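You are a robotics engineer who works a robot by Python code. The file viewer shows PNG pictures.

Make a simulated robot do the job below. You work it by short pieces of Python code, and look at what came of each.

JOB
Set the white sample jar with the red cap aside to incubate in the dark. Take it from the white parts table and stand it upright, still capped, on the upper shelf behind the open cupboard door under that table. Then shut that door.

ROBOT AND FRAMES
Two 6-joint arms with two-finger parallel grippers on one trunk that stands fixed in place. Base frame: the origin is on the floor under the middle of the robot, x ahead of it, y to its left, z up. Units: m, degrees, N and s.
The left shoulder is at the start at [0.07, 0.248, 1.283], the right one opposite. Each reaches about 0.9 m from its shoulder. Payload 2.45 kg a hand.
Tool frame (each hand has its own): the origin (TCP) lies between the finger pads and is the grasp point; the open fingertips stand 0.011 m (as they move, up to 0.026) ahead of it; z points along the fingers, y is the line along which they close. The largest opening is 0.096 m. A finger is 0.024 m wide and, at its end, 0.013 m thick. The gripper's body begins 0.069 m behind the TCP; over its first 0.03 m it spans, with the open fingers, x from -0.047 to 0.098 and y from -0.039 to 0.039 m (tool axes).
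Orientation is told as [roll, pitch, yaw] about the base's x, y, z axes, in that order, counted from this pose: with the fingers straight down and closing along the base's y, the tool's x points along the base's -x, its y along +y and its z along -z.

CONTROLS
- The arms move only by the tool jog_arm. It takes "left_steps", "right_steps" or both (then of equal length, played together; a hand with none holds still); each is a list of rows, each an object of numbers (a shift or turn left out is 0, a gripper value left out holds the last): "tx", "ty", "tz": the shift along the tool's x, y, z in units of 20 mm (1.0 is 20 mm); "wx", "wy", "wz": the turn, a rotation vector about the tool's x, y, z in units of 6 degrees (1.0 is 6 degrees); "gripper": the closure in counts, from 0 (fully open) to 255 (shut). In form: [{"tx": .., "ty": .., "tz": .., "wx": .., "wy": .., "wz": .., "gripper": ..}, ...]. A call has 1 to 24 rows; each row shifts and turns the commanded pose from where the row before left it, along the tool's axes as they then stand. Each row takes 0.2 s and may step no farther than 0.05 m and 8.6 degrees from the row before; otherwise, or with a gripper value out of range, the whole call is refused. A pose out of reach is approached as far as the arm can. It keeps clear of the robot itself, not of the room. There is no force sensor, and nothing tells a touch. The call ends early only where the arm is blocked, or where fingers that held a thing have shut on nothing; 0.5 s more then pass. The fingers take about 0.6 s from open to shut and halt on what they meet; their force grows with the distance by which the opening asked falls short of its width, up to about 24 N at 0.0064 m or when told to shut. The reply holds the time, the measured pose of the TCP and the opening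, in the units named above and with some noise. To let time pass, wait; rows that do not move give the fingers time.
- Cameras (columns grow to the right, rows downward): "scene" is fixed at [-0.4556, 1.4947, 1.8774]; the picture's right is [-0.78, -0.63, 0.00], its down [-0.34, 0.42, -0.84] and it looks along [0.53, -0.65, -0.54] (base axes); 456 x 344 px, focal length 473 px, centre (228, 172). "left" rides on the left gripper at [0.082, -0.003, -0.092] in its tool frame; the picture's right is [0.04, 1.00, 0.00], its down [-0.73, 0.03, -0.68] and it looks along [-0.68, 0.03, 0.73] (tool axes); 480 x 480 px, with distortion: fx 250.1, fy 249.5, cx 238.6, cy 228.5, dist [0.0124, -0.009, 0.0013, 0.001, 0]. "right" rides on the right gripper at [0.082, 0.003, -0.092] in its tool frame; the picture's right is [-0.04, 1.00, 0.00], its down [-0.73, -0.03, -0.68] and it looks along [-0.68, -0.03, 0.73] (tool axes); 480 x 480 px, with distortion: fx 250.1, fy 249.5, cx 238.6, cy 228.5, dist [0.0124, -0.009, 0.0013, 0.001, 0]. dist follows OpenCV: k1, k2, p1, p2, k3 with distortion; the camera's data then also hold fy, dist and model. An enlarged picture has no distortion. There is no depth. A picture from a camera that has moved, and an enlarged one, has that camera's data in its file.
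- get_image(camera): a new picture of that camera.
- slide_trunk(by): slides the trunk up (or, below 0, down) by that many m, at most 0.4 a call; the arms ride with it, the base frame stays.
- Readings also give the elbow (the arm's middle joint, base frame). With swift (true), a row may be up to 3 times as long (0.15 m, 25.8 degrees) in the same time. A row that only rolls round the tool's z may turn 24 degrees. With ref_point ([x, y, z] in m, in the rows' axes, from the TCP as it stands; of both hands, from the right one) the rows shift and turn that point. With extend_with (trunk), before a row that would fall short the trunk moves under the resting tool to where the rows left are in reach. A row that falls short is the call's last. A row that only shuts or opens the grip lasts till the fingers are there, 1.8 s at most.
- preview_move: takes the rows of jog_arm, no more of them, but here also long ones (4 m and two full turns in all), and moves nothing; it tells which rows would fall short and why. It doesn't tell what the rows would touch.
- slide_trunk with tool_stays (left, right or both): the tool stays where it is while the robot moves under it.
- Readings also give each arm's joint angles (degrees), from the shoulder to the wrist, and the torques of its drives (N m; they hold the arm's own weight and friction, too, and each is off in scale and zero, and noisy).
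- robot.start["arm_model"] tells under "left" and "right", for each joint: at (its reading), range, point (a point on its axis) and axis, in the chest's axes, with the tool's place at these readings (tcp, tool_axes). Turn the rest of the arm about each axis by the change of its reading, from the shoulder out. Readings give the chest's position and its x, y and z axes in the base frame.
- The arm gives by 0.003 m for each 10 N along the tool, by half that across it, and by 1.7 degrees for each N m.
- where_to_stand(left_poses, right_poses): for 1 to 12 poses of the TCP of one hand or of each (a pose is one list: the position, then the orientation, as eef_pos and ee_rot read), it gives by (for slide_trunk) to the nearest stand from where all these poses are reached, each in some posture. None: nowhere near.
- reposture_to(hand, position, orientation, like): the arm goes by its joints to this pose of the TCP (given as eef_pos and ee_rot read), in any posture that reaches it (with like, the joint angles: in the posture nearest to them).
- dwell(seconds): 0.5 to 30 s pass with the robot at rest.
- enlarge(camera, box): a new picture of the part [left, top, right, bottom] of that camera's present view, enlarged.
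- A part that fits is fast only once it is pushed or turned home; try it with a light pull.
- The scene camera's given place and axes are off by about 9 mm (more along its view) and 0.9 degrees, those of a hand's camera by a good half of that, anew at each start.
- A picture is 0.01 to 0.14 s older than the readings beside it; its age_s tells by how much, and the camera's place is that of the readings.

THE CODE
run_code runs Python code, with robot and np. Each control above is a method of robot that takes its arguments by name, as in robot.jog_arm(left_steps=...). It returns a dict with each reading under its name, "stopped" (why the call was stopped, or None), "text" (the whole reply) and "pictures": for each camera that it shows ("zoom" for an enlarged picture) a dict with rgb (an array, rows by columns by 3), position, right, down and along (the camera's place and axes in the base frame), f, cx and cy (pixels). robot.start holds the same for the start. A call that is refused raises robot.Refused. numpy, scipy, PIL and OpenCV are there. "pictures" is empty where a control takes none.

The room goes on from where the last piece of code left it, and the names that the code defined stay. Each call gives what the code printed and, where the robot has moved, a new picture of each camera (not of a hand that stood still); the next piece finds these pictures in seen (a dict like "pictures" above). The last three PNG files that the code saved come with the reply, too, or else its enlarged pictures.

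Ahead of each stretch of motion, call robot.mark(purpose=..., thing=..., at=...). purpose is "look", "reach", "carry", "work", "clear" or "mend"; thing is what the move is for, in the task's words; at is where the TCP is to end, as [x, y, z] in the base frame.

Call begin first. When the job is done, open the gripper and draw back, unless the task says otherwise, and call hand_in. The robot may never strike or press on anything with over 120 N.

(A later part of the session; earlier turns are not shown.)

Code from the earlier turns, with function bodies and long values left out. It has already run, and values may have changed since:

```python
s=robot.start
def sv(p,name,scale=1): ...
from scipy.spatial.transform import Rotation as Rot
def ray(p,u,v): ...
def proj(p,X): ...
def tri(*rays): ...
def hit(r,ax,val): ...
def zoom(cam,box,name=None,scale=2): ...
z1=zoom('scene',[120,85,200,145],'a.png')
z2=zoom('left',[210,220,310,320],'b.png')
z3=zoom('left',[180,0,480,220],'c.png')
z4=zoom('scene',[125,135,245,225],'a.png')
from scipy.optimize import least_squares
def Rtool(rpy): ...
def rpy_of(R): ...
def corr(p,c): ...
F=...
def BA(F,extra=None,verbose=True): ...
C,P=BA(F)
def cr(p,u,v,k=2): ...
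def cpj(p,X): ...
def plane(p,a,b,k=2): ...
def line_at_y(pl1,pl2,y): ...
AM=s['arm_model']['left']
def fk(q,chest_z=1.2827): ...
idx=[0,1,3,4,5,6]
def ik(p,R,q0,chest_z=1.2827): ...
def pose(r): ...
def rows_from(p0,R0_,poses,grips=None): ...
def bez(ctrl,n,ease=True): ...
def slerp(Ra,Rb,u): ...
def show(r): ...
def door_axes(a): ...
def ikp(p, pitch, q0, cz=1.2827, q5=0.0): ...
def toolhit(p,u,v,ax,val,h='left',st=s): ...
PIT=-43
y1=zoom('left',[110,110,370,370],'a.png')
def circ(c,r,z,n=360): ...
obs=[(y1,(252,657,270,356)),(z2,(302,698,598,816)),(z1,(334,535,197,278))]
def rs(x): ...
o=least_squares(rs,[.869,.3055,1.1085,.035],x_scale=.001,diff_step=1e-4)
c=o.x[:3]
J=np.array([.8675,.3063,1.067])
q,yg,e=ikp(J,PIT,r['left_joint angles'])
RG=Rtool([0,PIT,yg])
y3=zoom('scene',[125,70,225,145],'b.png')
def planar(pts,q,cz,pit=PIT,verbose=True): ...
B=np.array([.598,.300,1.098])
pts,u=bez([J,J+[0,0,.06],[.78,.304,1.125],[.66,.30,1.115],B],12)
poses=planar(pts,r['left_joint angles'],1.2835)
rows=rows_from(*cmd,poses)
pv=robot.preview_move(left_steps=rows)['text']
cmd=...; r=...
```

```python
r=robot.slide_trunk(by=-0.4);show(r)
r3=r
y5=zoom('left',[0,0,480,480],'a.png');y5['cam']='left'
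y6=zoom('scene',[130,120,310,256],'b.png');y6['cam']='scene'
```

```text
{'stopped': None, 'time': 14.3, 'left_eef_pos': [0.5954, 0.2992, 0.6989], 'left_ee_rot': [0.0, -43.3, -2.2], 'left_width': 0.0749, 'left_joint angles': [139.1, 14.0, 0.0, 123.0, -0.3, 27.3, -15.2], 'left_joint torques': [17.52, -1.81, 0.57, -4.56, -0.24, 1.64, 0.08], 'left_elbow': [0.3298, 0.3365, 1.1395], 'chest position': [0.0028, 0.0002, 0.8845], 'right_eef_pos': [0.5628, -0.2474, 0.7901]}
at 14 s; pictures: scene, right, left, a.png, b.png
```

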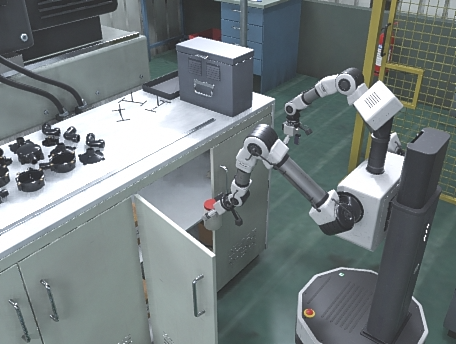

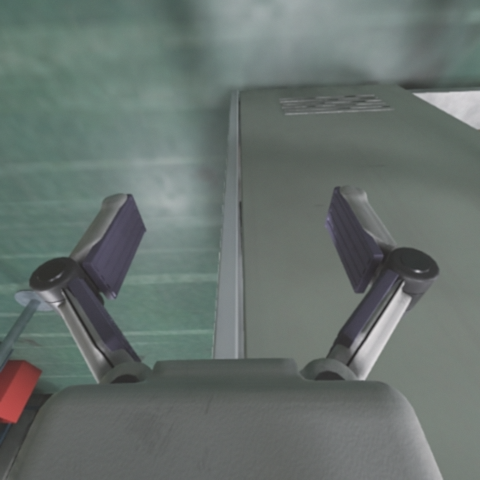

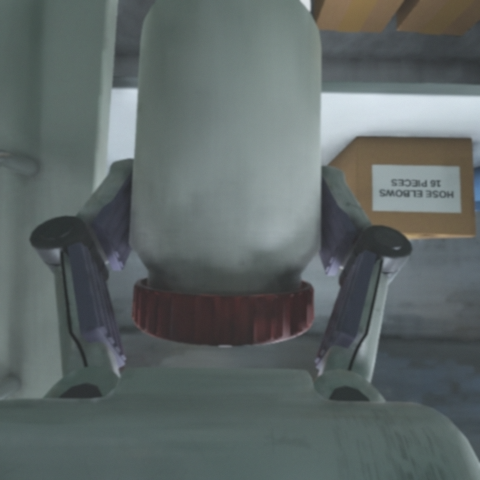

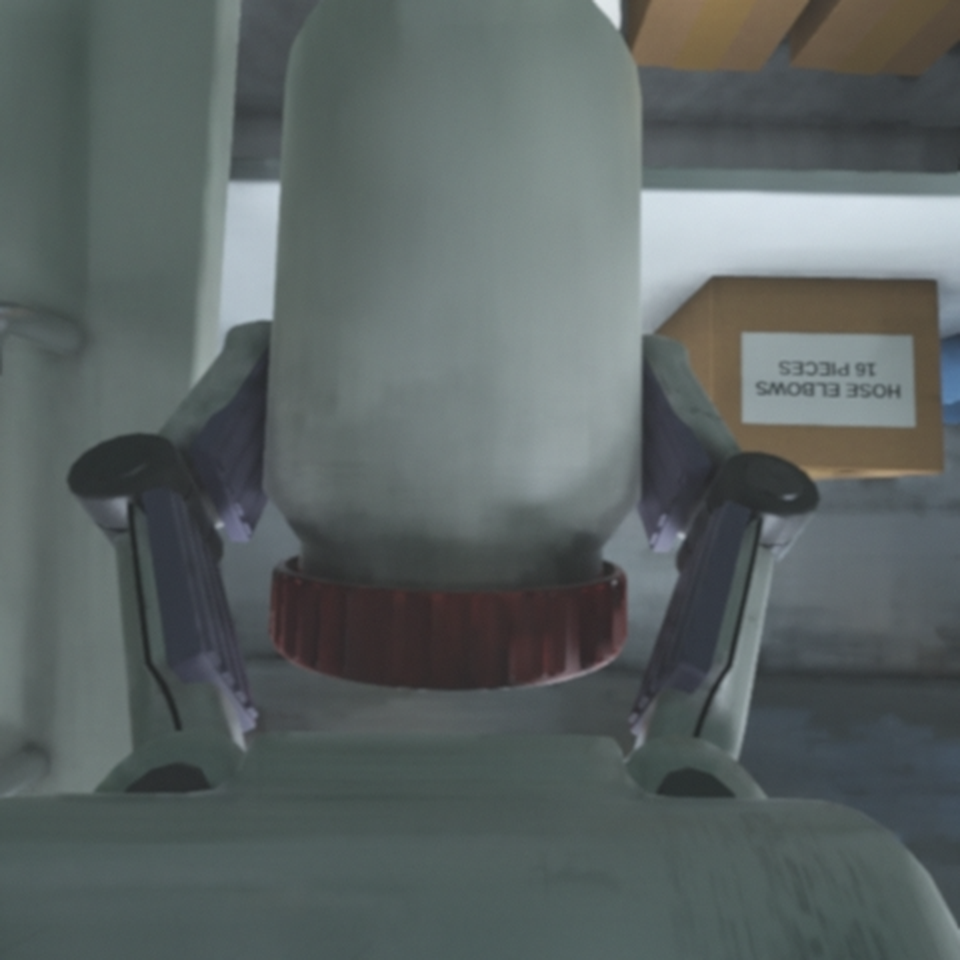

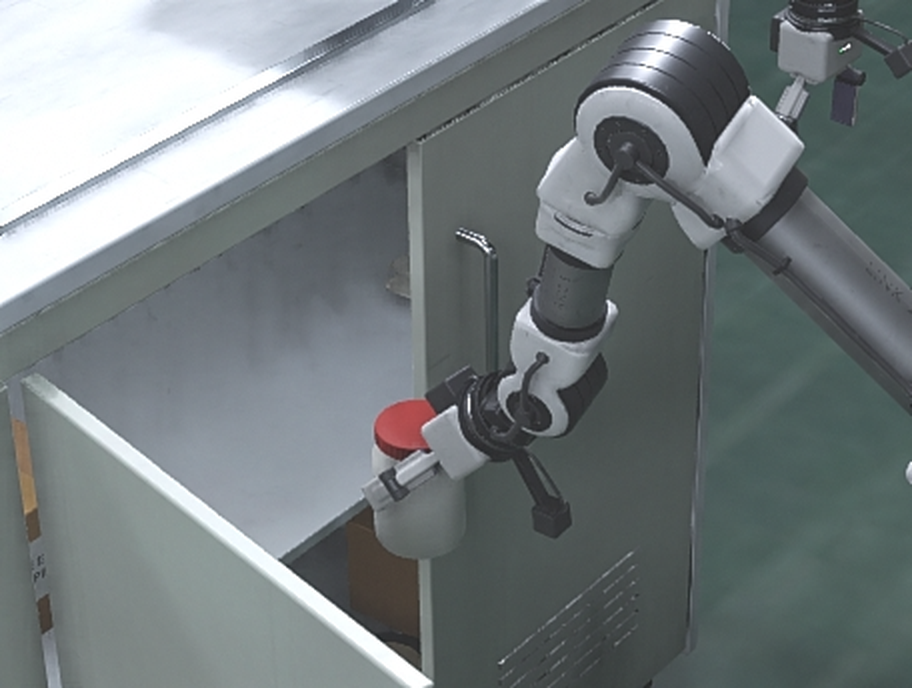

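```python
F['t1'].append((y1,191,321));F['e8'].append((y1,187,143));F['e3'].append((y1,66,188));F['e4'].append((y1,181,179))
F['b1']=[(z3,377,518),(y5,713,276)];F['b2']=[(z3,523,521),(y5,937,281)]
C,P=BA(F)
pa=plane(z4,(512,686),(660,579));pb=plane(z3,(104,411),(657,435));pc=plane(y5,(230,181),(958,195))
for y in (.2,.3,.4): print('shelf edge',line_at_y(pc,pb,y).round(4),line_at_y(pa,pb,y).round(4))
print('door edge',[hit(cr(y5,*q),0,.693).round(4) for q in [(240,10),(222,330)]],[hit(cr(y5,*q),0,.680).round(4) for q in [(217,10),(196,330)]])
o=least_squares(rs,[.869,.3055,1.1085,.035],x_scale=.001,diff_step=1e-4);print(o.x.round(4),np.round(o.fun,1))
```

```text
pad right -1 1 0 right [ 4.  -7.8]
  pad left 1 -1 1 left [ 9.4 -0. ]
  pad right -1 -1 1 right [6.1 3.6]
cost 17.96162270534385 [ 0.01130102  0.01026834 -0.03245094]
scene [-0.0075 -0.0072 -0.0152] [0.72 0.26 0.57]
left [0.0048 0.0054 0.0172] [-0.03  0.14  0.1 ]
right [ 0.0019 -0.001   0.006 ] [-0.08 -0.07  0.35]
cap [0.8681 0.3061 1.1104]
htop [0.6826 0.1429 0.8168]
hbot [0.6826 0.1432 0.6547]
dtop [0.6811 0.1922 0.9282]
hinge [0.678  0.6245 0.9286]
tcorner [ 0.6781 -0.2688  0.9963]
tbox [0.7088 0.0218 0.9978]
rul1 [0.7481 0.0912 1.0049]
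rul2 [0.7644 0.0917 1.0056]
t1 [1.1809 0.1803 1.0533]
t2 [1.112  0.31   1.0529]
t3 [1.0518 0.1398 1.0527]
e1 [1.0306 0.0782 1.0014]
e2 [1.0916 0.0886 1.0012]
e3 [1.1357 0.1319 1.0015]
e4 [1.1176 0.189  1.001 ]
e5 [1.2279 0.2278 1.0007]
e6 [1.1469 0.2551 1.001 ]
e7 [1.1769 0.3075 1.0012]
e8 [1.0722 0.203  1.0013]
bolt [ 1.4798 -0.1492  0.9591]
dbot [0.682  0.1916 0.084 ]
v1 [0.68   0.093  0.2904]
v2 [ 0.6787 -0.1475  0.2913]
dtr [ 0.6802 -0.2448  0.9284]
b1 [0.8151 0.4559 0.5636]
b2 [0.812  0.602  0.5649]
shelf edge [0.7271 0.2    0.5612] [0.7273 0.2    0.5605]
shelf edge [0.7273 0.3    0.5608] [0.7272 0.3    0.5611]
shelf edge [0.7274 0.4    0.5605] [0.727  0.4    0.5618]
door edge [array([0.693 , 0.194 , 0.5054]), array([0.693 , 0.1951, 0.6479])] [array([0.68  , 0.1917, 0.519 ]), array([0.68  , 0.192 , 0.6524])]
[0.8675 0.3068 1.1121 0.0351] [-0.3 -0.2  0.  -0.9  0.9  1.3  0.4  0.9  0.5 -0.  -0.3 -0.3]
at 14 s; pictures: none, as the robot has not moved
```

```python
cz=r['chest position'][2]
cmd=(cmd[0]+np.array([-.0005,0,-.3994]),cmd[1])
OFF=np.array(r['left_eef_pos'])-fk(r['left_joint angles'],cz)[0];print(OFF)
T=np.array([.835,.320,.643])
pts,u=bez([cmd[0],cmd[0]+[.12,.008,0],T+[-.02,0,.055],T],12)
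poses=planar(pts,r['left_joint angles'],cz)
rows=rows_from(*cmd,poses)
pv=robot.preview_move(left_steps=rows)['text'];print(pv)
if 'every row' in pv:
    robot.mark(purpose='carry',thing='white sample jar with the red cap',at=[.835,.32,.632])
    r=robot.jog_arm(left_steps=rows);show(r);cmd=poses[-1];print(cmd[0],rpy_of(cmd[1]))
    y7=zoom('scene',[150,160,230,220],'b.png');y7['cam']='scene'
    y8=zoom('left',[0,0,480,480],'a.png');y8['cam']='left'
```

```text
[ 0.00163716 -0.0000238  -0.00440265]
[0.608 0.301 0.699] -1.9 [138.3  13.3   0.  120.1   0.   24.6 -14.6] 0.0
[0.625 0.302 0.699] -1.4 [137.2  12.4   0.  116.7   0.   22.4 -13.4] 0.0
[0.646 0.304 0.698] -0.8 [135.6  11.4   0.  112.2   0.   19.6 -12. ] 0.0
[0.67  0.305 0.698] -0.1 [133.5  10.5   0.  106.8   0.   16.3 -10.6] 0.0
[0.697 0.308 0.697] 0.5 [131.1   9.6   0.  100.6   0.   12.6  -9.2] 0.0
[0.725 0.31  0.695] 1.1 [128.2   8.8   0.   93.7   0.    8.6  -8. ] 0.0
[0.753 0.313 0.692] 1.7 [124.8   8.1   0.   86.4   0.    4.6  -6.8] 0.0
[0.779 0.315 0.686] 2.3 [121.1   7.6   0.   78.8   0.    0.8  -5.7] 0.0
[0.802 0.318 0.677] 2.8 [117.2   7.1   0.   71.4   0.   -2.7  -4.7] 0.0
[0.82  0.319 0.665] 3.3 [113.4   6.7   0.   65.    0.   -5.3  -3.9] 0.0
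[0.83  0.32  0.653] 3.7 [110.3   6.4   0.   60.4   0.   -6.8  -3.3] 0.0
[0.835 0.32  0.643] 3.8 [108.4   6.3   0.   58.1   0.   -7.3  -2.9] 0.0
every row is in reach
{'stopped': None, 'time': 17.2, 'left_eef_pos': [0.8338, 0.3198, 0.6417], 'left_ee_rot': [-0.3, -43.1, 4.1], 'left_width': 0.0749, 'left_joint angles': [108.9, 6.3, 0.0, 59.3, 0.7, -6.1, -3.4], 'left_joint torques': [28.08, 0.73, 0.83, -7.65, 0.01, 1.64, 0.13], 'left_elbow': [0.433, 0.2866, 0.9771], 'chest position': [0.0047, 0.0007, 0.882], 'right_eef_pos': [0.5626, -0.249, 0.7894]}
[0.835 0.32  0.643] [  0.        -43.          3.8417617]
at 17 s; pictures: scene, left, b.png, a.png
```

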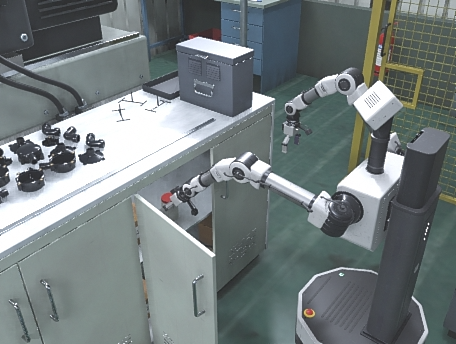

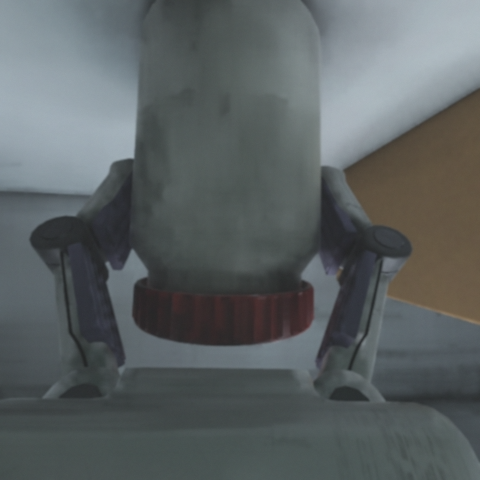

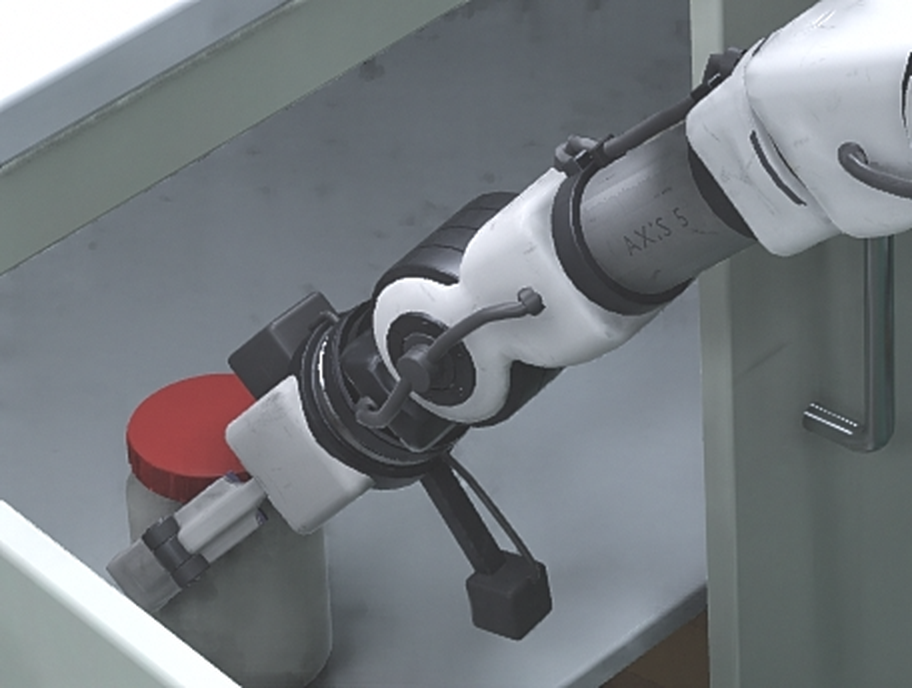

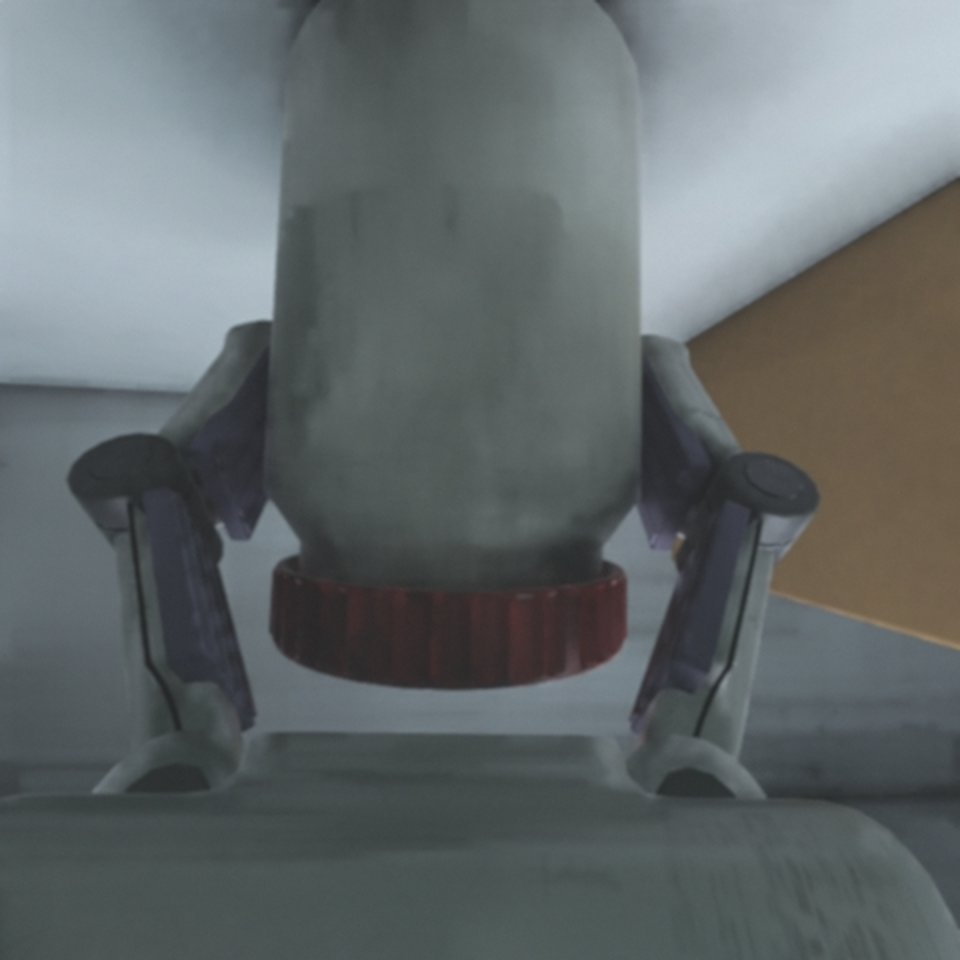

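```python
print([hit(cr(y8,*q),1,.456).round(4) for q in [(690,343),(958,178)]])
poses=[(T+[0,0,-d],cmd[1]) for d in (.005,.009,.0115)]
r=robot.jog_arm(left_steps=rows_from(*cmd,poses));show(r);cmd=poses[-1];print(cmd[0],rpy_of(cmd[1]))
y9=zoom('scene',[150,170,230,230],'b.png');y9['cam']='scene'
```

```text
[array([0.9887, 0.456 , 0.5687]), array([0.8469, 0.456 , 0.5656])]
{'stopped': None, 'time': 18.1, 'left_eef_pos': [0.8331, 0.3197, 0.6337], 'left_ee_rot': [0.1, -43.1, 3.5], 'left_width': 0.0749, 'left_joint angles': [107.8, 6.3, 0.0, 58.7, 1.2, -5.5, -4.2], 'left_joint torques': [21.91, 0.86, 0.22, -5.7, 0.14, 0.51, 0.13], 'left_elbow': [0.4337, 0.2866, 0.9691], 'chest position': [0.0041, 0.0005, 0.8843], 'right_eef_pos': [0.5622, -0.2494, 0.7896]}
[0.835  0.32   0.6315] [  0.        -43.          3.8417617]
at 18 s; pictures: scene, left, b.png
```

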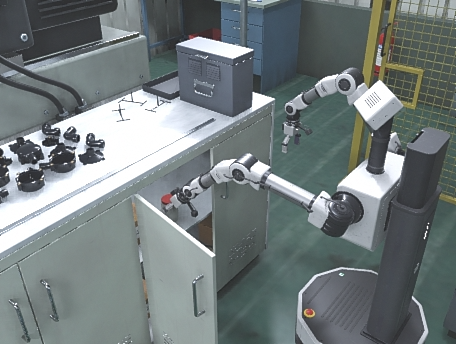

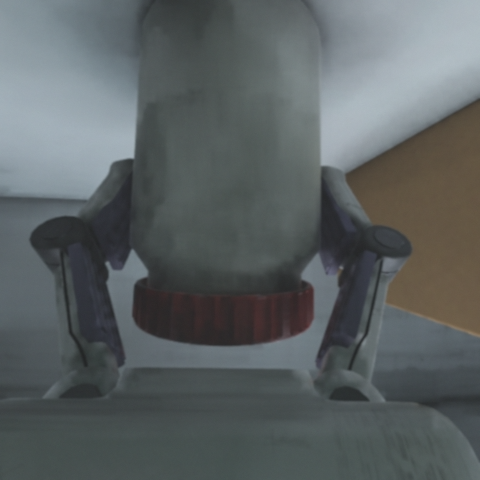

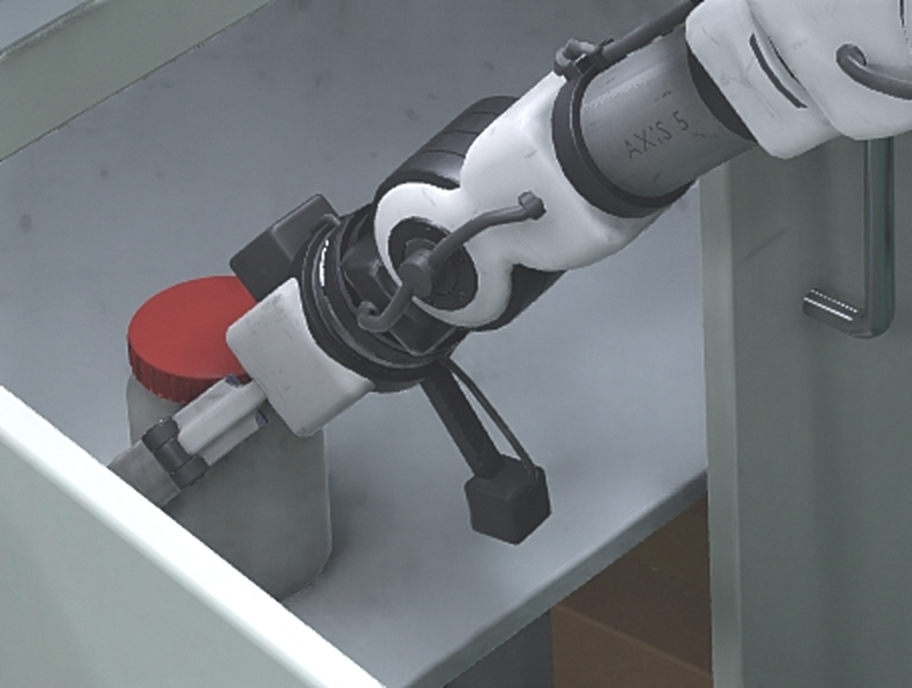

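```python
import itertools,time
H=np.array([.6805,.6305]);DL=.436;DT=.013;ZT=.9285
GP=np.array([[x,y,z] for x in (-.016,.016) for y in (-.017,.017) for z in (-.018,-.033)]+[[x,y,z] for x in (-.032,0,.032) for y in (-.039,0,.039) for z in (-.069,-.1,-.13)]+[[-.06,y,z] for y in (-.025,.025) for z in (-.09,-.14)]+[[x,y,z] for x in (.06,.105) for y in (-.02,.02) for z in (-.062,-.11)])
TIP=np.array([[x,y,.026] for x in (-.012,.012) for y in (-.013,.013)])
def sdbox(X,lo,hi):
    d=np.maximum(np.array(lo)-X,X-np.array(hi));return np.linalg.norm(np.maximum(d,0),axis=-1)+np.minimum(d.max(-1),0)
def clear(X,a,cab=True):
    u,n=door_axes(a);Y=np.c_[(X-np.r_[H,0])@u,(X-np.r_[H,0])@n,X[:,2]]
    d=np.minimum(sdbox(Y,[0,-DT,.08],[DL,0,ZT]),sdbox(Y,[.379,0,.645],[.395,.046,.825]))
    if cab: d=np.minimum(d,sdbox(X,[.677,-.27,0],[1.3,2,.998]))
    return d
def pushpose(a,R,r_,z,gap=0.):
    u,n=door_axes(a);tp=TIP@R.T;c=R@[0,0,.026]
    return np.r_[H,z]+r_*u-(c-(c@n)*n)+n*(gap-(tp@n).min())
def evalpath(cz,r_,z,Ra,Rb,angs=(100,85,70,55,40,25,12,0),verbose=False):
    q=np.array([120,50,0,70,0,-40,0.]);qs=[];E=0;cl=9
    for a in angs:
        R=slerp(Rb,Ra,a/100);p=pushpose(a,R,r_,z,.025 if a==100 else 0)
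        q,e=ik(p-OFF,R,q,cz);qs.append(q);E=max(E,e)
        if e>.003 and not verbose: return None
        pts=fk(q,cz)[2]
        c1=clear(p+GP[8:]@R.T,a).min();c2=clear(np.linspace(pts[3],pts[5],6),a).min()-.06;c0=clear(p+GP[:8]@R.T,a).min()
        cl=min(cl,c1,c2)
        if verbose: print(a,p.round(3),q.round(0),round(e,4),round(c0,3),round(c1,3),round(c2,3),pts[3].round(2))
    qs=np.array(qs);return np.abs(np.diff(qs,axis=0)).sum(),cl,qs[:,0].max(),qs[:,1].max(),np.abs(qs[:,5]).min(),qs[0]
t=time.time();out=[]
for cz_,r_,ra,rb in itertools.product((1.284,),(.25,.30,.34),([-20,0,0],[-20,-20,0],[-20,15,0],[-20,0,30],[-20,0,-10],[0,-25,-60]),([0,-40,0],[0,-45,-20],[-20,-35,20])):
    o=evalpath(cz_,r_,.88,Rtool(ra),Rtool(rb))
    if o: out.append((o[0],cz_,r_,ra,rb,np.round(o[1:5],3),o[5].round(0)))
for o in sorted(out,key=lambda x:x[0])[:25]: print(o)
print(time.time()-t)
```

```text
(np.float64(565.1292460582612), 1.284, 0.25, [-20, 0, 0], [0, -45, -20], array([  0.037, 128.929,  70.752,   6.033]), array([ 85.,  55.,   0.,  28.,  15., -76., -61.]))
(np.float64(588.1562321223333), 1.284, 0.25, [-20, 0, 30], [0, -45, -20], array([  0.027, 138.996,  82.037,   8.562]), array([101.,  61.,   0.,  47.,   9., -58., -36.]))
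(np.float64(602.9253777514148), 1.284, 0.25, [-20, 0, 0], [-20, -35, 20], array([  0.033, 128.046,  69.771,   4.026]), array([ 85.,  55.,   0.,  28.,  15., -76., -61.]))
(np.float64(605.9521393455054), 1.284, 0.25, [-20, 0, 30], [-20, -35, 20], array([  0.023, 137.231,  79.924,   9.036]), array([101.,  61.,   0.,  47.,   9., -58., -36.]))
(np.float64(629.3047616069322), 1.284, 0.25, [0, -25, -60], [0, -40, 0], array([  0.036, 144.875,  90.002,   6.488]), array([  94.,   61.,    0.,   41.,   19.,  -65., -131.]))
(np.float64(645.0348571092054), 1.284, 0.25, [-20, 0, -10], [0, -40, 0], array([  0.036, 128.066,  68.19 ,   6.438]), array([ 81.,  53.,   0.,  22.,  16., -82., -69.]))
(np.float64(660.2500701435954), 1.284, 0.25, [-20, 0, -10], [0, -45, -20], array([  0.037, 126.69 ,  68.09 ,   6.032]), array([ 81.,  53.,   0.,  22.,  16., -82., -69.]))
(np.float64(667.4405295912235), 1.284, 0.25, [-20, 0, 0], [0, -40, 0], array([  0.036, 130.081,  70.603,   8.615]), array([ 85.,  55.,   0.,  28.,  15., -76., -61.]))
(np.float64(669.1276844303248), 1.284, 0.25, [0, -25, -60], [-20, -35, 20], array([  0.033, 135.61 ,  81.877,  10.98 ]), array([  94.,   61.,    0.,   41.,   19.,  -65., -131.]))
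(np.float64(700.4087857901011), 1.284, 0.25, [-20, 0, -10], [-20, -35, 20], array([  0.033, 125.839,  67.274,   4.491]), array([ 81.,  53.,   0.,  22.,  16., -82., -69.]))
2.9728777408599854
at 18 s; pictures: none, as the robot has not moved
```

```python
AXs=np.array(AM['axis']);PTs=np.array(AM['point']);AT=np.array(AM['at']);CA=np.array(s['chest axes']).T
def fkb(Q,cz):
    N=len(Q);R=np.tile(np.eye(3),(N,1,1));t=np.zeros((N,3));pts={}
    for k,i in enumerate(idx):
        pts[i]=R@PTs[i]+t
        Ri=Rot.from_rotvec(np.outer(np.radians(Q[:,k]-AT[i]),AXs[i]/np.linalg.norm(AXs[i]))).as_matrix()
        t=t+np.einsum('nij,nj->ni',R,PTs[i]-Ri@PTs[i]);R=R@Ri
    c=np.array([.0053,.0003,cz])+OFF
    return c+(R@np.array(AM['tcp'])+t)@CA.T,CA@R@np.array(AM['tool_axes']).T,{i:c+p@CA.T for i,p in pts.items()}
angs=np.linspace(100,0,9)
def optpush(cz,rr,zz,q0,sign=-1,verbose=False):
    def res(x):
        Q=x.reshape(-1,6);p,R,pts=fkb(Q,cz);o=[]
        for k,a in enumerate(angs):
            u,n=door_axes(a)
            o+=list((p[k]-pushpose(a,R[k],rr,zz,.02 if k==0 else 0))/.001)
            X=p[k]+GP@R[k].T;c=clear(X,a)
            o+=list(np.minimum(c[:8]-.008,0)/.002)+list(np.minimum(c[8:]-.028,0)/.002)
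            o+=list(np.minimum(clear(np.linspace(pts[3][k],pts[5][k],5),a)-.10,0)/.003)
        o+=list((np.diff(Q,axis=0)/10).ravel())+list((np.diff(Q,2,axis=0)/10).ravel())
        o+=list((np.degrees(Rot.from_matrix(R[1:]@R[:-1].transpose(0,2,1)).as_rotvec())/6).ravel())
        o+=list(np.degrees(Rot.from_matrix(R[0]@Rtool([0,-15,0]).T).as_rotvec())/20)
        o+=list(np.minimum(sign*Q[:,4]-18,0)/2)+list(np.minimum(Q[:,2]-38,0)/2)+list(np.maximum(Q[:,0]-163,0)/2)+list(np.maximum(Q[:,1]-74,0)/2)+list(np.maximum(np.abs(Q[:,4])-105,0)/2)+list(np.maximum(Q[:,2]-136,0)/2)
        return np.array(o)
    o=least_squares(res,np.tile(q0,len(angs)).astype(float),max_nfev=60)
    Q=o.x.reshape(-1,6);p,R,pts=fkb(Q,cz)
    if verbose:
        for k,a in enumerate(angs): print(a,p[k].round(3),rpy_of(R[k]).round(0),R[k][:,2].round(2),Q[k].round(0),pts[3][k].round(2))
    return o.cost,Q
t=time.time();RES={}
for cz_ in (.884,1.08,1.284):
    for rr in (.22,.28,.34):
        RES[cz_,rr]=optpush(cz_,rr,.885,[125,45,70,0,-45,-30]);print(cz_,rr,round(RES[cz_,rr][0],1),round(time.time()-t))
```

```text
0.884 0.22 1758.6 5
0.884 0.28 2245.2 11
0.884 0.34 4396.4 15
1.08 0.22 72.8 18
1.08 0.28 66.0 21
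1.08 0.34 92.8 23
1.284 0.22 9.1 28
1.284 0.28 14.2 32
1.284 0.34 200.6 35
at 18 s; pictures: none, as the robot has not moved
```

```python
for cz_,rr in ((1.284,.24),(1.284,.27),(1.22,.28)):
    print(cz_,rr);RES[cz_,rr]=optpush(cz_,rr,.885,[125,45,70,0,-45,-30],verbose=True);print(RES[cz_,rr][0])
```

```text
1.284 0.24
100.0 [0.443 0.718 0.908] [-29.   2.  38.] [ 0.27 -0.39 -0.88] [ 96.  62.  43.  23. -65. -35.] [0.25 0.58 1.27]
87.5 [0.433 0.649 0.905] [-39.   9.  35.] [ 0.27 -0.58 -0.77] [100.  63.  54.  25. -68. -37.] [0.25 0.58 1.28]
75.0 [0.438 0.597 0.903] [-46.  12.  34.] [ 0.28 -0.67 -0.69] [101.  62.  61.  29. -67. -39.] [0.25 0.58 1.28]
62.5 [0.456 0.547 0.901] [-50.  14.  34.] [ 0.3  -0.73 -0.62] [101.  59.  68.  35. -66. -42.] [0.27 0.57 1.29]
50.0 [0.482 0.503 0.9  ] [-53.  15.  34.] [ 0.33 -0.75 -0.58] [100.  55.  72.  43. -64. -44.] [0.29 0.55 1.29]
37.5 [0.516 0.466 0.899] [-55.  15.  36.] [ 0.37 -0.75 -0.55] [ 99.  49.  74.  53. -62. -46.] [0.32 0.53 1.29]
25.0 [0.556 0.437 0.899] [-57.  14.  39.] [ 0.43 -0.73 -0.53] [ 97.  44.  74.  62. -61. -48.] [0.35 0.51 1.28]
12.5 [0.602 0.417 0.898] [-58.  11.  43.] [ 0.5  -0.7  -0.52] [ 96.  38.  71.  73. -59. -49.] [0.37 0.48 1.28]
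0.0 [0.651 0.407 0.898] [-60.   8.  48.] [ 0.59 -0.64 -0.5 ] [ 93.  33.  67.  83. -58. -50.] [0.39 0.45 1.27]
13.114663767170747
1.284 0.27
100.0 [0.413 0.718 0.909] [-16. -18.  -3.] [ 0.28 -0.3  -0.91] [114.  71.  59.  -1. -50. -73.] [0.2 0.6 1.3]
87.5 [0.404 0.644 0.907] [-29. -18.  -3.] [ 0.24 -0.5  -0.83] [116.  72.  67.   1. -54. -73.] [0.19 0.61 1.3 ]
75.0 [0.41  0.588 0.905] [-36. -18.  -1.] [ 0.24 -0.6  -0.76] [116.  70.  74.   6. -54. -75.] [0.2  0.6  1.31]
62.5 [0.429 0.534 0.904] [-41. -18.   1.] [ 0.25 -0.66 -0.71] [114.  66.  80.  16. -51. -78.] [0.22 0.59 1.31]
50.0 [0.458 0.484 0.903] [-44. -18.   4.] [ 0.27 -0.68 -0.68] [111.  59.  84.  29. -48. -83.] [0.26 0.57 1.32]
37.5 [0.498 0.441 0.902] [-45. -19.   7.] [ 0.32 -0.68 -0.66] [108.  51.  86.  44. -46. -88.] [0.31 0.54 1.32]
25.0 [0.546 0.408 0.902] [-46. -21.  11.] [ 0.39 -0.66 -0.65] [105.  43.  85.  60. -46. -93.] [0.35 0.5  1.32]
12.5 [0.599 0.385 0.901] [-47. -25.  17.] [ 0.48 -0.62 -0.62] [102.  36.  82.  75. -46. -97.] [0.38 0.47 1.31]
0.0 [0.654 0.375 0.9  ] [-48. -29.  24.] [ 0.6  -0.55 -0.58] [  99.   30.   76.   90.  -47. -101.] [0.4  0.44 1.3 ]
16.508182293111545
1.22 0.28
100.0 [0.417 0.708 0.91 ] [  7.  18. -21.] [-0.25  0.23 -0.94] [126.  58.  75. -65. -57. -27.] [0.25 0.57 1.31]
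87.5 [0.41  0.628 0.909] [  2.  26. -26.] [-0.38  0.23 -0.9 ] [125.  51.  86. -64. -61. -20.] [0.28 0.54 1.33]
75.0 [0.416 0.57  0.91 ] [ -1.  25. -24.] [-0.39  0.16 -0.91] [126.  46.  92. -58. -58. -15.] [0.3  0.52 1.34]
62.5 [0.434 0.514 0.91 ] [ -3.  22. -20.] [-0.37  0.07 -0.93] [125.  40.  94. -47. -54. -12.] [0.33 0.49 1.35]
50.0 [0.464 0.464 0.91 ] [ -8.  16. -18.] [-0.3  -0.05 -0.95] [124.  36.  93. -33. -49. -18.] [0.34 0.47 1.36]
37.5 [0.5   0.425 0.911] [-18.  -1. -18.] [-0.08 -0.29 -0.95] [125.  38.  94. -13. -39. -37.] [0.33 0.48 1.36]
25.0 [0.547 0.393 0.908] [-21. -16. -14.] [ 0.15 -0.41 -0.9 ] [123.  37.  94.  14. -29. -61.] [0.34 0.47 1.35]
12.5 [0.599 0.37  0.907] [-19. -26. -10.] [ 0.35 -0.39 -0.85] [120.  32.  94.  48. -21. -89.] [0.36 0.45 1.35]
0.0 [0.653 0.359 0.909] [-12. -33.  -8.] [ 0.5  -0.28 -0.82] [ 118.   25.   92.   86.  -16. -118.] [0.39 0.41 1.35]
102.0097777033202
at 18 s; pictures: none, as the robot has not moved
```

```python
cz=.884
p0=cmd[0];E=np.array([.575,.33,.655])
pts,u=bez([p0,p0+[-.05,-.003,.035],[.68,.315,.66],E],10)
q=np.array(r['left_joint angles']);poses=[]
jc=np.array([.8335,.3197])
OP=np.array([[x,y,z] for x in (-.012,.012) for y in (-.048,.048) for z in (.011,-.01,-.034)]+[[x,y,-.058] for x in (-.012,.012) for y in (-.03,.03)]+[[x,y,-.069] for x in (-.047,-.03,-.015,0,.03) for y in (-.02,0,.02)])
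for p,uu in zip(pts,u):
    pit=PIT+(43-12)*uu
    q,y,e=ikp(p,pit,q,cz)
    y=3.8+(y-3.8)*0.0
    R=Rtool([0,pit,y]);poses.append((p,R))
q=np.array(r['left_joint angles'])
for p,R in poses:
    q,e=ik(p-OFF,R,q,cz);pp=fk(q,cz)[2];X=p+OP@R.T
    dj=np.hypot(np.maximum(np.linalg.norm(X[:,:2]-jc,axis=1)-.0375,0),np.maximum(X[:,2]-.678,0)).min()
    fa=np.linspace(pp[3],pp[5],20);da=np.hypot(fa[:,0]-.68,fa[:,2]-.93).min()
    print(p.round(3),rpy_of(R).round(1),q.round(1),round(e,4),'jar',round(dj,3),'rail',round(da,3))
rows=[{'gripper':0}]+rows_from(*cmd,poses)
print(robot.preview_move(left_steps=rows)['text'])
```

```text
[0.823 0.319 0.639] [ -0.  -41.4   3.8] [109.7   6.4   0.   61.2  -1.1  -7.1  -2. ] 0.0 jar 0.01 rail 0.104
[0.802 0.319 0.647] [  0.  -38.7   3.8] [113.4   6.7   0.   66.8  -4.4  -7.8   0.9] 0.0 jar 0.012 rail 0.098
[0.774 0.318 0.653] [ -0.  -35.4   3.8] [117.5   7.2   0.   73.4  -8.1  -8.6   4. ] 0.0 jar 0.025 rail 0.096
[0.742 0.318 0.657] [  0.  -31.6   3.8] [121.4   7.8   0.   80.1 -11.7  -9.7   7. ] 0.0 jar 0.05 rail 0.1
[0.707 0.319 0.659] [  0.  -27.5   3.8] [124.9   8.6   0.   86.4 -15.  -11.    9.6] 0.0 jar 0.08 rail 0.108
[0.672 0.32  0.659] [ -0.  -23.4   3.8] [127.9   9.7   0.   92.1 -18.2 -12.6  11.9] 0.0 jar 0.112 rail 0.12
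[0.64  0.323 0.658] [  0.  -19.6   3.8] [130.4  10.9   0.   97.  -21.3 -14.2  14. ] 0.0 jar 0.144 rail 0.133
[0.611 0.325 0.657] [ -0.  -16.3   3.8] [132.3  12.2   0.  100.9 -24.1 -15.7  16. ] 0.0 jar 0.169 rail 0.146
[0.589 0.328 0.656] [  0.  -13.6   3.8] [133.7  13.3   0.  103.9 -26.5 -17.1  17.5] 0.0 jar 0.185 rail 0.157
[0.575 0.33  0.655] [  0.  -12.    3.8] [134.5  14.2   0.  105.6 -28.  -18.   18.6] 0.0 jar 0.196 rail 0.164
every row is in reach
at 18 s; pictures: scene
```

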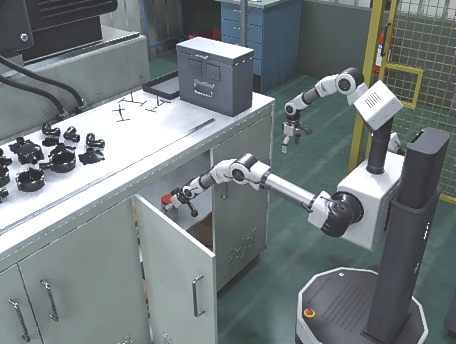

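```python
poses=[(p,Rtool([0,PIT+31*uu**1.12,3.8-4.8*uu**1.3])) for p,uu in zip(pts,u)]
q=np.array(r['left_joint angles'])
for p,R in poses:
    q,e=ik(p-OFF,R,q,cz);print(q.round(1),round(e,4))
rows=[{'gripper':0}]+rows_from(*cmd,poses)
robot.mark(purpose='clear',thing='white sample jar with the red cap',at=list(map(float,E)))
r=robot.jog_arm(left_steps=rows);show(r);cmd=poses[-1];print(cmd[0],rpy_of(cmd[1]))
y10=zoom('scene',[140,165,230,233],'b.png');y10['cam']='scene'
y11=zoom('left',[80,80,400,400],'a.png');y11['cam']='left'
```

```text
[109.8   6.5   0.   61.6  -0.3  -6.3  -2.9] 0.0
[113.6   6.8   0.   67.6  -2.7  -6.2  -1.2] 0.0
[117.6   7.4   0.   74.4  -5.7  -6.6   0.7] 0.0
[121.5   8.2   0.   81.1  -8.9  -7.5   2.7] 0.0
[125.1   9.2   0.   87.4 -12.2  -8.9   4.6] 0.0
[128.1  10.3   0.   92.9 -15.6 -10.8   6.3] 0.0
[130.5  11.6   0.   97.5 -18.8 -12.9   7.9] 0.0
[132.4  12.9   0.  101.2 -21.8 -15.    9.3] 0.0
[133.8  14.    0.  103.9 -24.2 -16.7  10.5] 0.0
[134.6  14.8   0.  105.5 -25.8 -17.9  11.2] 0.0
{'stopped': None, 'time': 21.1, 'left_eef_pos': [0.5728, 0.3282, 0.6544], 'left_ee_rot': [-0.2, -12.0, -0.9], 'left_width': 0.0962, 'left_joint angles': [134.4, 14.8, 0.0, 106.1, -26.5, -16.9, 11.9], 'left_joint torques': [18.18, -2.23, 0.08, -5.07, -0.14, 0.6, 0.17], 'left_elbow': [0.352, 0.3446, 1.1154], 'chest position': [0.0039, 0.0008, 0.8841], 'right_eef_pos': [0.5626, -0.2486, 0.7892]}
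[0.575 0.33  0.655] [ -0. -12.  -1.]
at 21 s; pictures: scene, left, b.png, a.png
```

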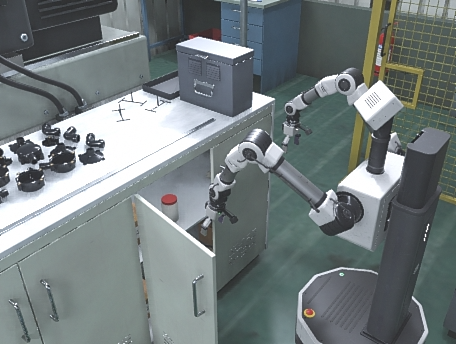

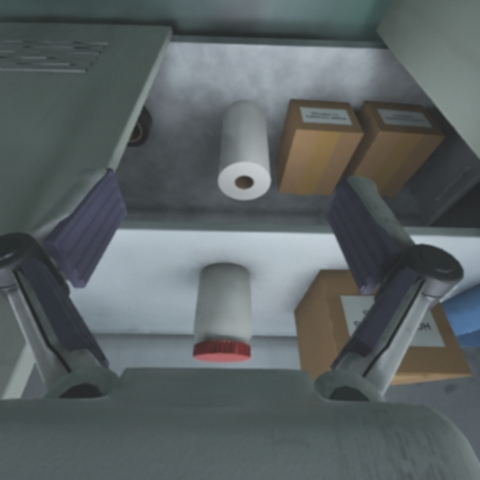

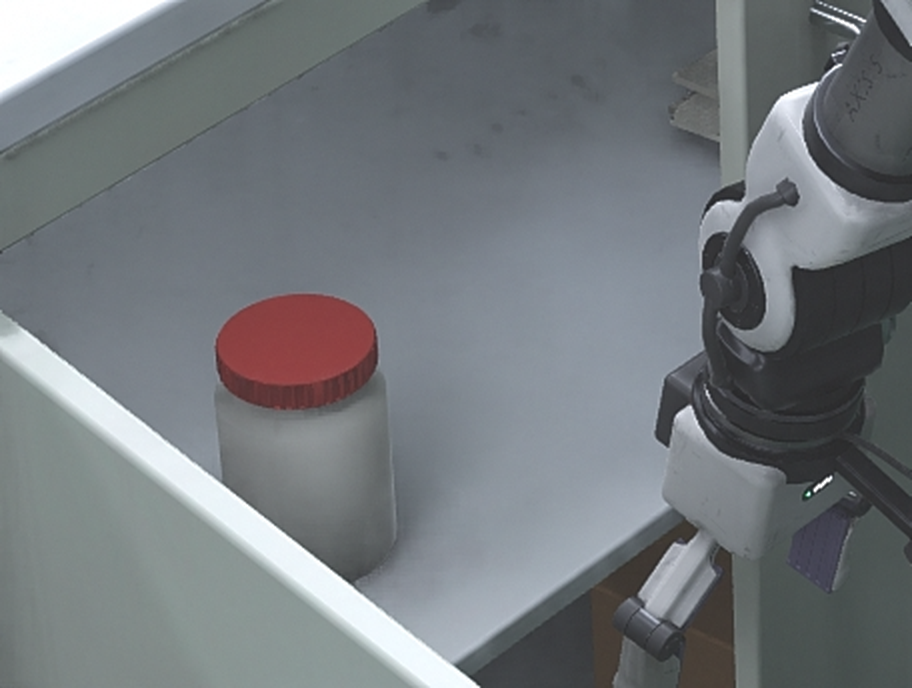

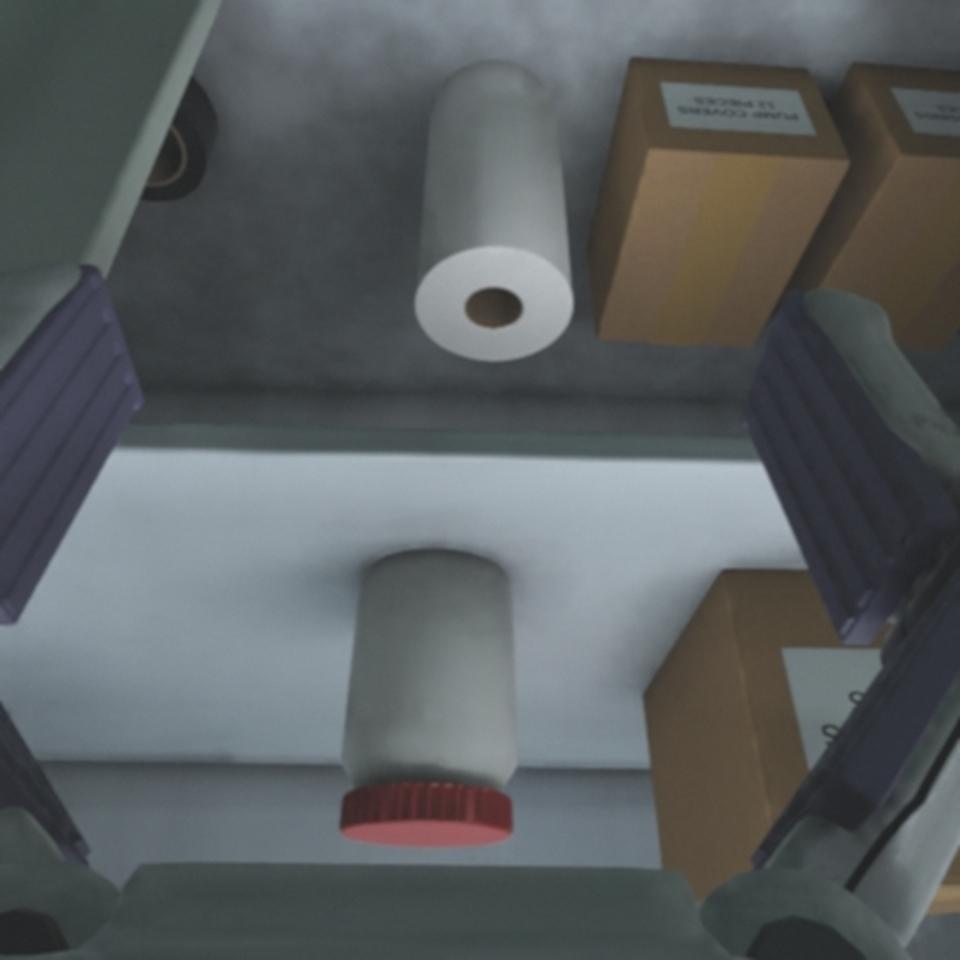

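```python
print(tri(cr(y10,296,339),cr(y11,427,833)))
robot.mark(purpose='reach',thing='open cupboard door',at=[.435,.72,.905])
r=robot.slide_trunk(by=0.4);show(r)
cz=r['chest position'][2];OFF=np.array(r['left_eef_pos'])-fk(r['left_joint angles'],cz)[0];print(OFF)
cmd=(cmd[0]+[0,0,.4],cmd[1])
y12=zoom('scene',[120,180,260,290],'b.png');y12['cam']='scene'
for ra,rb in (([-22,-8,15],[-42,-22,25]),([-20,-10,10],[-35,-30,15]),([-25,-5,25],[-50,-10,40])):
    print(ra,rb,Rtool(rb)[:,2].round(2));evalpath(cz,.25,.882,Rtool(ra),Rtool(rb),verbose=True)
```

```text
(array([0.83813825, 0.3184866 , 0.67231666]), [0.0003, 0.0003])
{'stopped': None, 'time': 26.3, 'left_eef_pos': [0.5741, 0.3298, 1.0535], 'left_ee_rot': [-0.2, -11.9, -0.9], 'left_width': 0.0962, 'left_joint angles': [134.6, 14.9, 0.0, 106.3, -26.6, -17.1, 12.0], 'left_joint torques': [18.56, -3.64, 1.12, -4.35, -0.01, 0.46, 0.11], 'left_elbow': [0.3519, 0.344, 1.5144], 'chest position': [0.0058, 0.0016, 1.2831], 'right_eef_pos': [0.5631, -0.2463, 1.1888]}
[ 0.00388256  0.00087677 -0.00283307]
[-22, -8, 15] [-42, -22, 25] [ 0.54 -0.49 -0.69]
100 [0.436 0.723 0.906] [101.  63.   0.  48.  13. -59. -56.] 0.0 0.032 0.028 0.14 [0.24 0.58 1.28]
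85 [0.423 0.632 0.905] [127.  75.   0.  78. -20. -40. -36.] 0.0 0.012 0.024 0.133 [0.16 0.61 1.32]
70 [0.433 0.566 0.904] [132.  78.   0.  90. -30. -31. -25.] 0.0 0.017 0.044 0.139 [0.15 0.62 1.31]
55 [0.458 0.509 0.904] [125.  69.   0.  97.  -2. -20. -45.] 0.0 0.02 0.062 0.147 [0.2  0.6  1.34]
40 [0.498 0.459 0.903] [117.  56.   0.  98.  48. -20. -84.] 0.0 0.022 0.067 0.151 [0.27 0.56 1.35]
25 [0.55  0.422 0.902] [111.  44.   0.  94.  73. -27. -97.] 0.0 0.023 0.063 0.148 [0.33 0.51 1.35]
12 [0.603 0.401 0.901] [106.  36.   0.  87.  80. -34. -94.] 0.0 0.022 0.055 0.13 [0.37 0.47 1.34]
0 [0.655 0.393 0.9  ] [101.  31.   0.  76.  80. -39. -86.] 0.0 0.016 0.017 0.084 [0.39 0.44 1.32]
[-20, -10, 10] [-35, -30, 15] [ 0.54 -0.45 -0.71]
100 [0.436 0.722 0.906] [103.  64.   0.  50.  10. -56. -60.] 0.0 0.032 0.026 0.139 [0.24 0.59 1.29]
85 [0.423 0.63  0.905] [130.  77.   0.  80. -27. -38. -37.] 0.0 0.011 0.023 0.132 [0.16 0.61 1.31]
70 [0.433 0.567 0.905] [135.  80.   0.  92. -39. -30. -25.] 0.0 0.016 0.049 0.138 [0.14 0.62 1.31]
55 [0.458 0.509 0.904] [126.  69.   0.  99. -11. -17. -44.] 0.0 0.019 0.061 0.146 [0.2  0.6  1.34]
40 [0.498 0.459 0.903] [118.  56.   0. 100.  52. -16. -97.] 0.0 0.021 0.067 0.15 [0.27 0.56 1.36]
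25 [0.551 0.42  0.902] [ 112.   44.    0.   96.   78.  -24. -112.] 0.0 0.022 0.063 0.148 [0.33 0.51 1.36]
12 [0.604 0.4   0.901] [ 107.   35.    0.   88.   84.  -31. -109.] 0.0 0.022 0.052 0.132 [0.37 0.47 1.34]
0 [0.655 0.392 0.9  ] [ 102.   30.    0.   78.   83.  -36. -101.] 0.0 0.017 0.019 0.087 [0.39 0.44 1.32]
[-25, -5, 25] [-50, -10, 40] [ 0.58 -0.52 -0.63]
100 [0.435 0.724 0.905] [ 99.  63.   0.  47.  17. -60. -48.] 0.0 0.033 0.028 0.14 [0.24 0.58 1.28]
85 [0.422 0.634 0.905] [126.  76.   0.  77. -15. -41. -29.] 0.0 0.013 0.029 0.134 [0.16 0.61 1.31]
70 [0.432 0.568 0.904] [132.  79.   0.  89. -24. -31. -19.] 0.0 0.018 0.035 0.141 [0.14 0.62 1.31]
55 [0.459 0.508 0.903] [124.  69.   0.  96.   9. -21. -41.] 0.0 0.023 0.058 0.148 [0.2  0.6  1.33]
40 [0.498 0.459 0.902] [116.  57.   0.  97.  54. -23. -75.] 0.0 0.025 0.067 0.152 [0.27 0.56 1.35]
25 [0.55  0.422 0.901] [110.  45.   0.  94.  76. -32. -85.] 0.0 0.025 0.065 0.15 [0.33 0.51 1.34]
12 [0.601 0.402 0.899] [105.  37.   0.  86.  83. -38. -81.] 0.0 0.024 0.058 0.136 [0.37 0.47 1.33]
0 [0.652 0.394 0.898] [100.  32.   0.  76.  86. -43. -73.] 0.0 0.018 0.024 0.092 [0.39 0.44 1.31]
at 26 s; pictures: scene, right, left, b.png
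```

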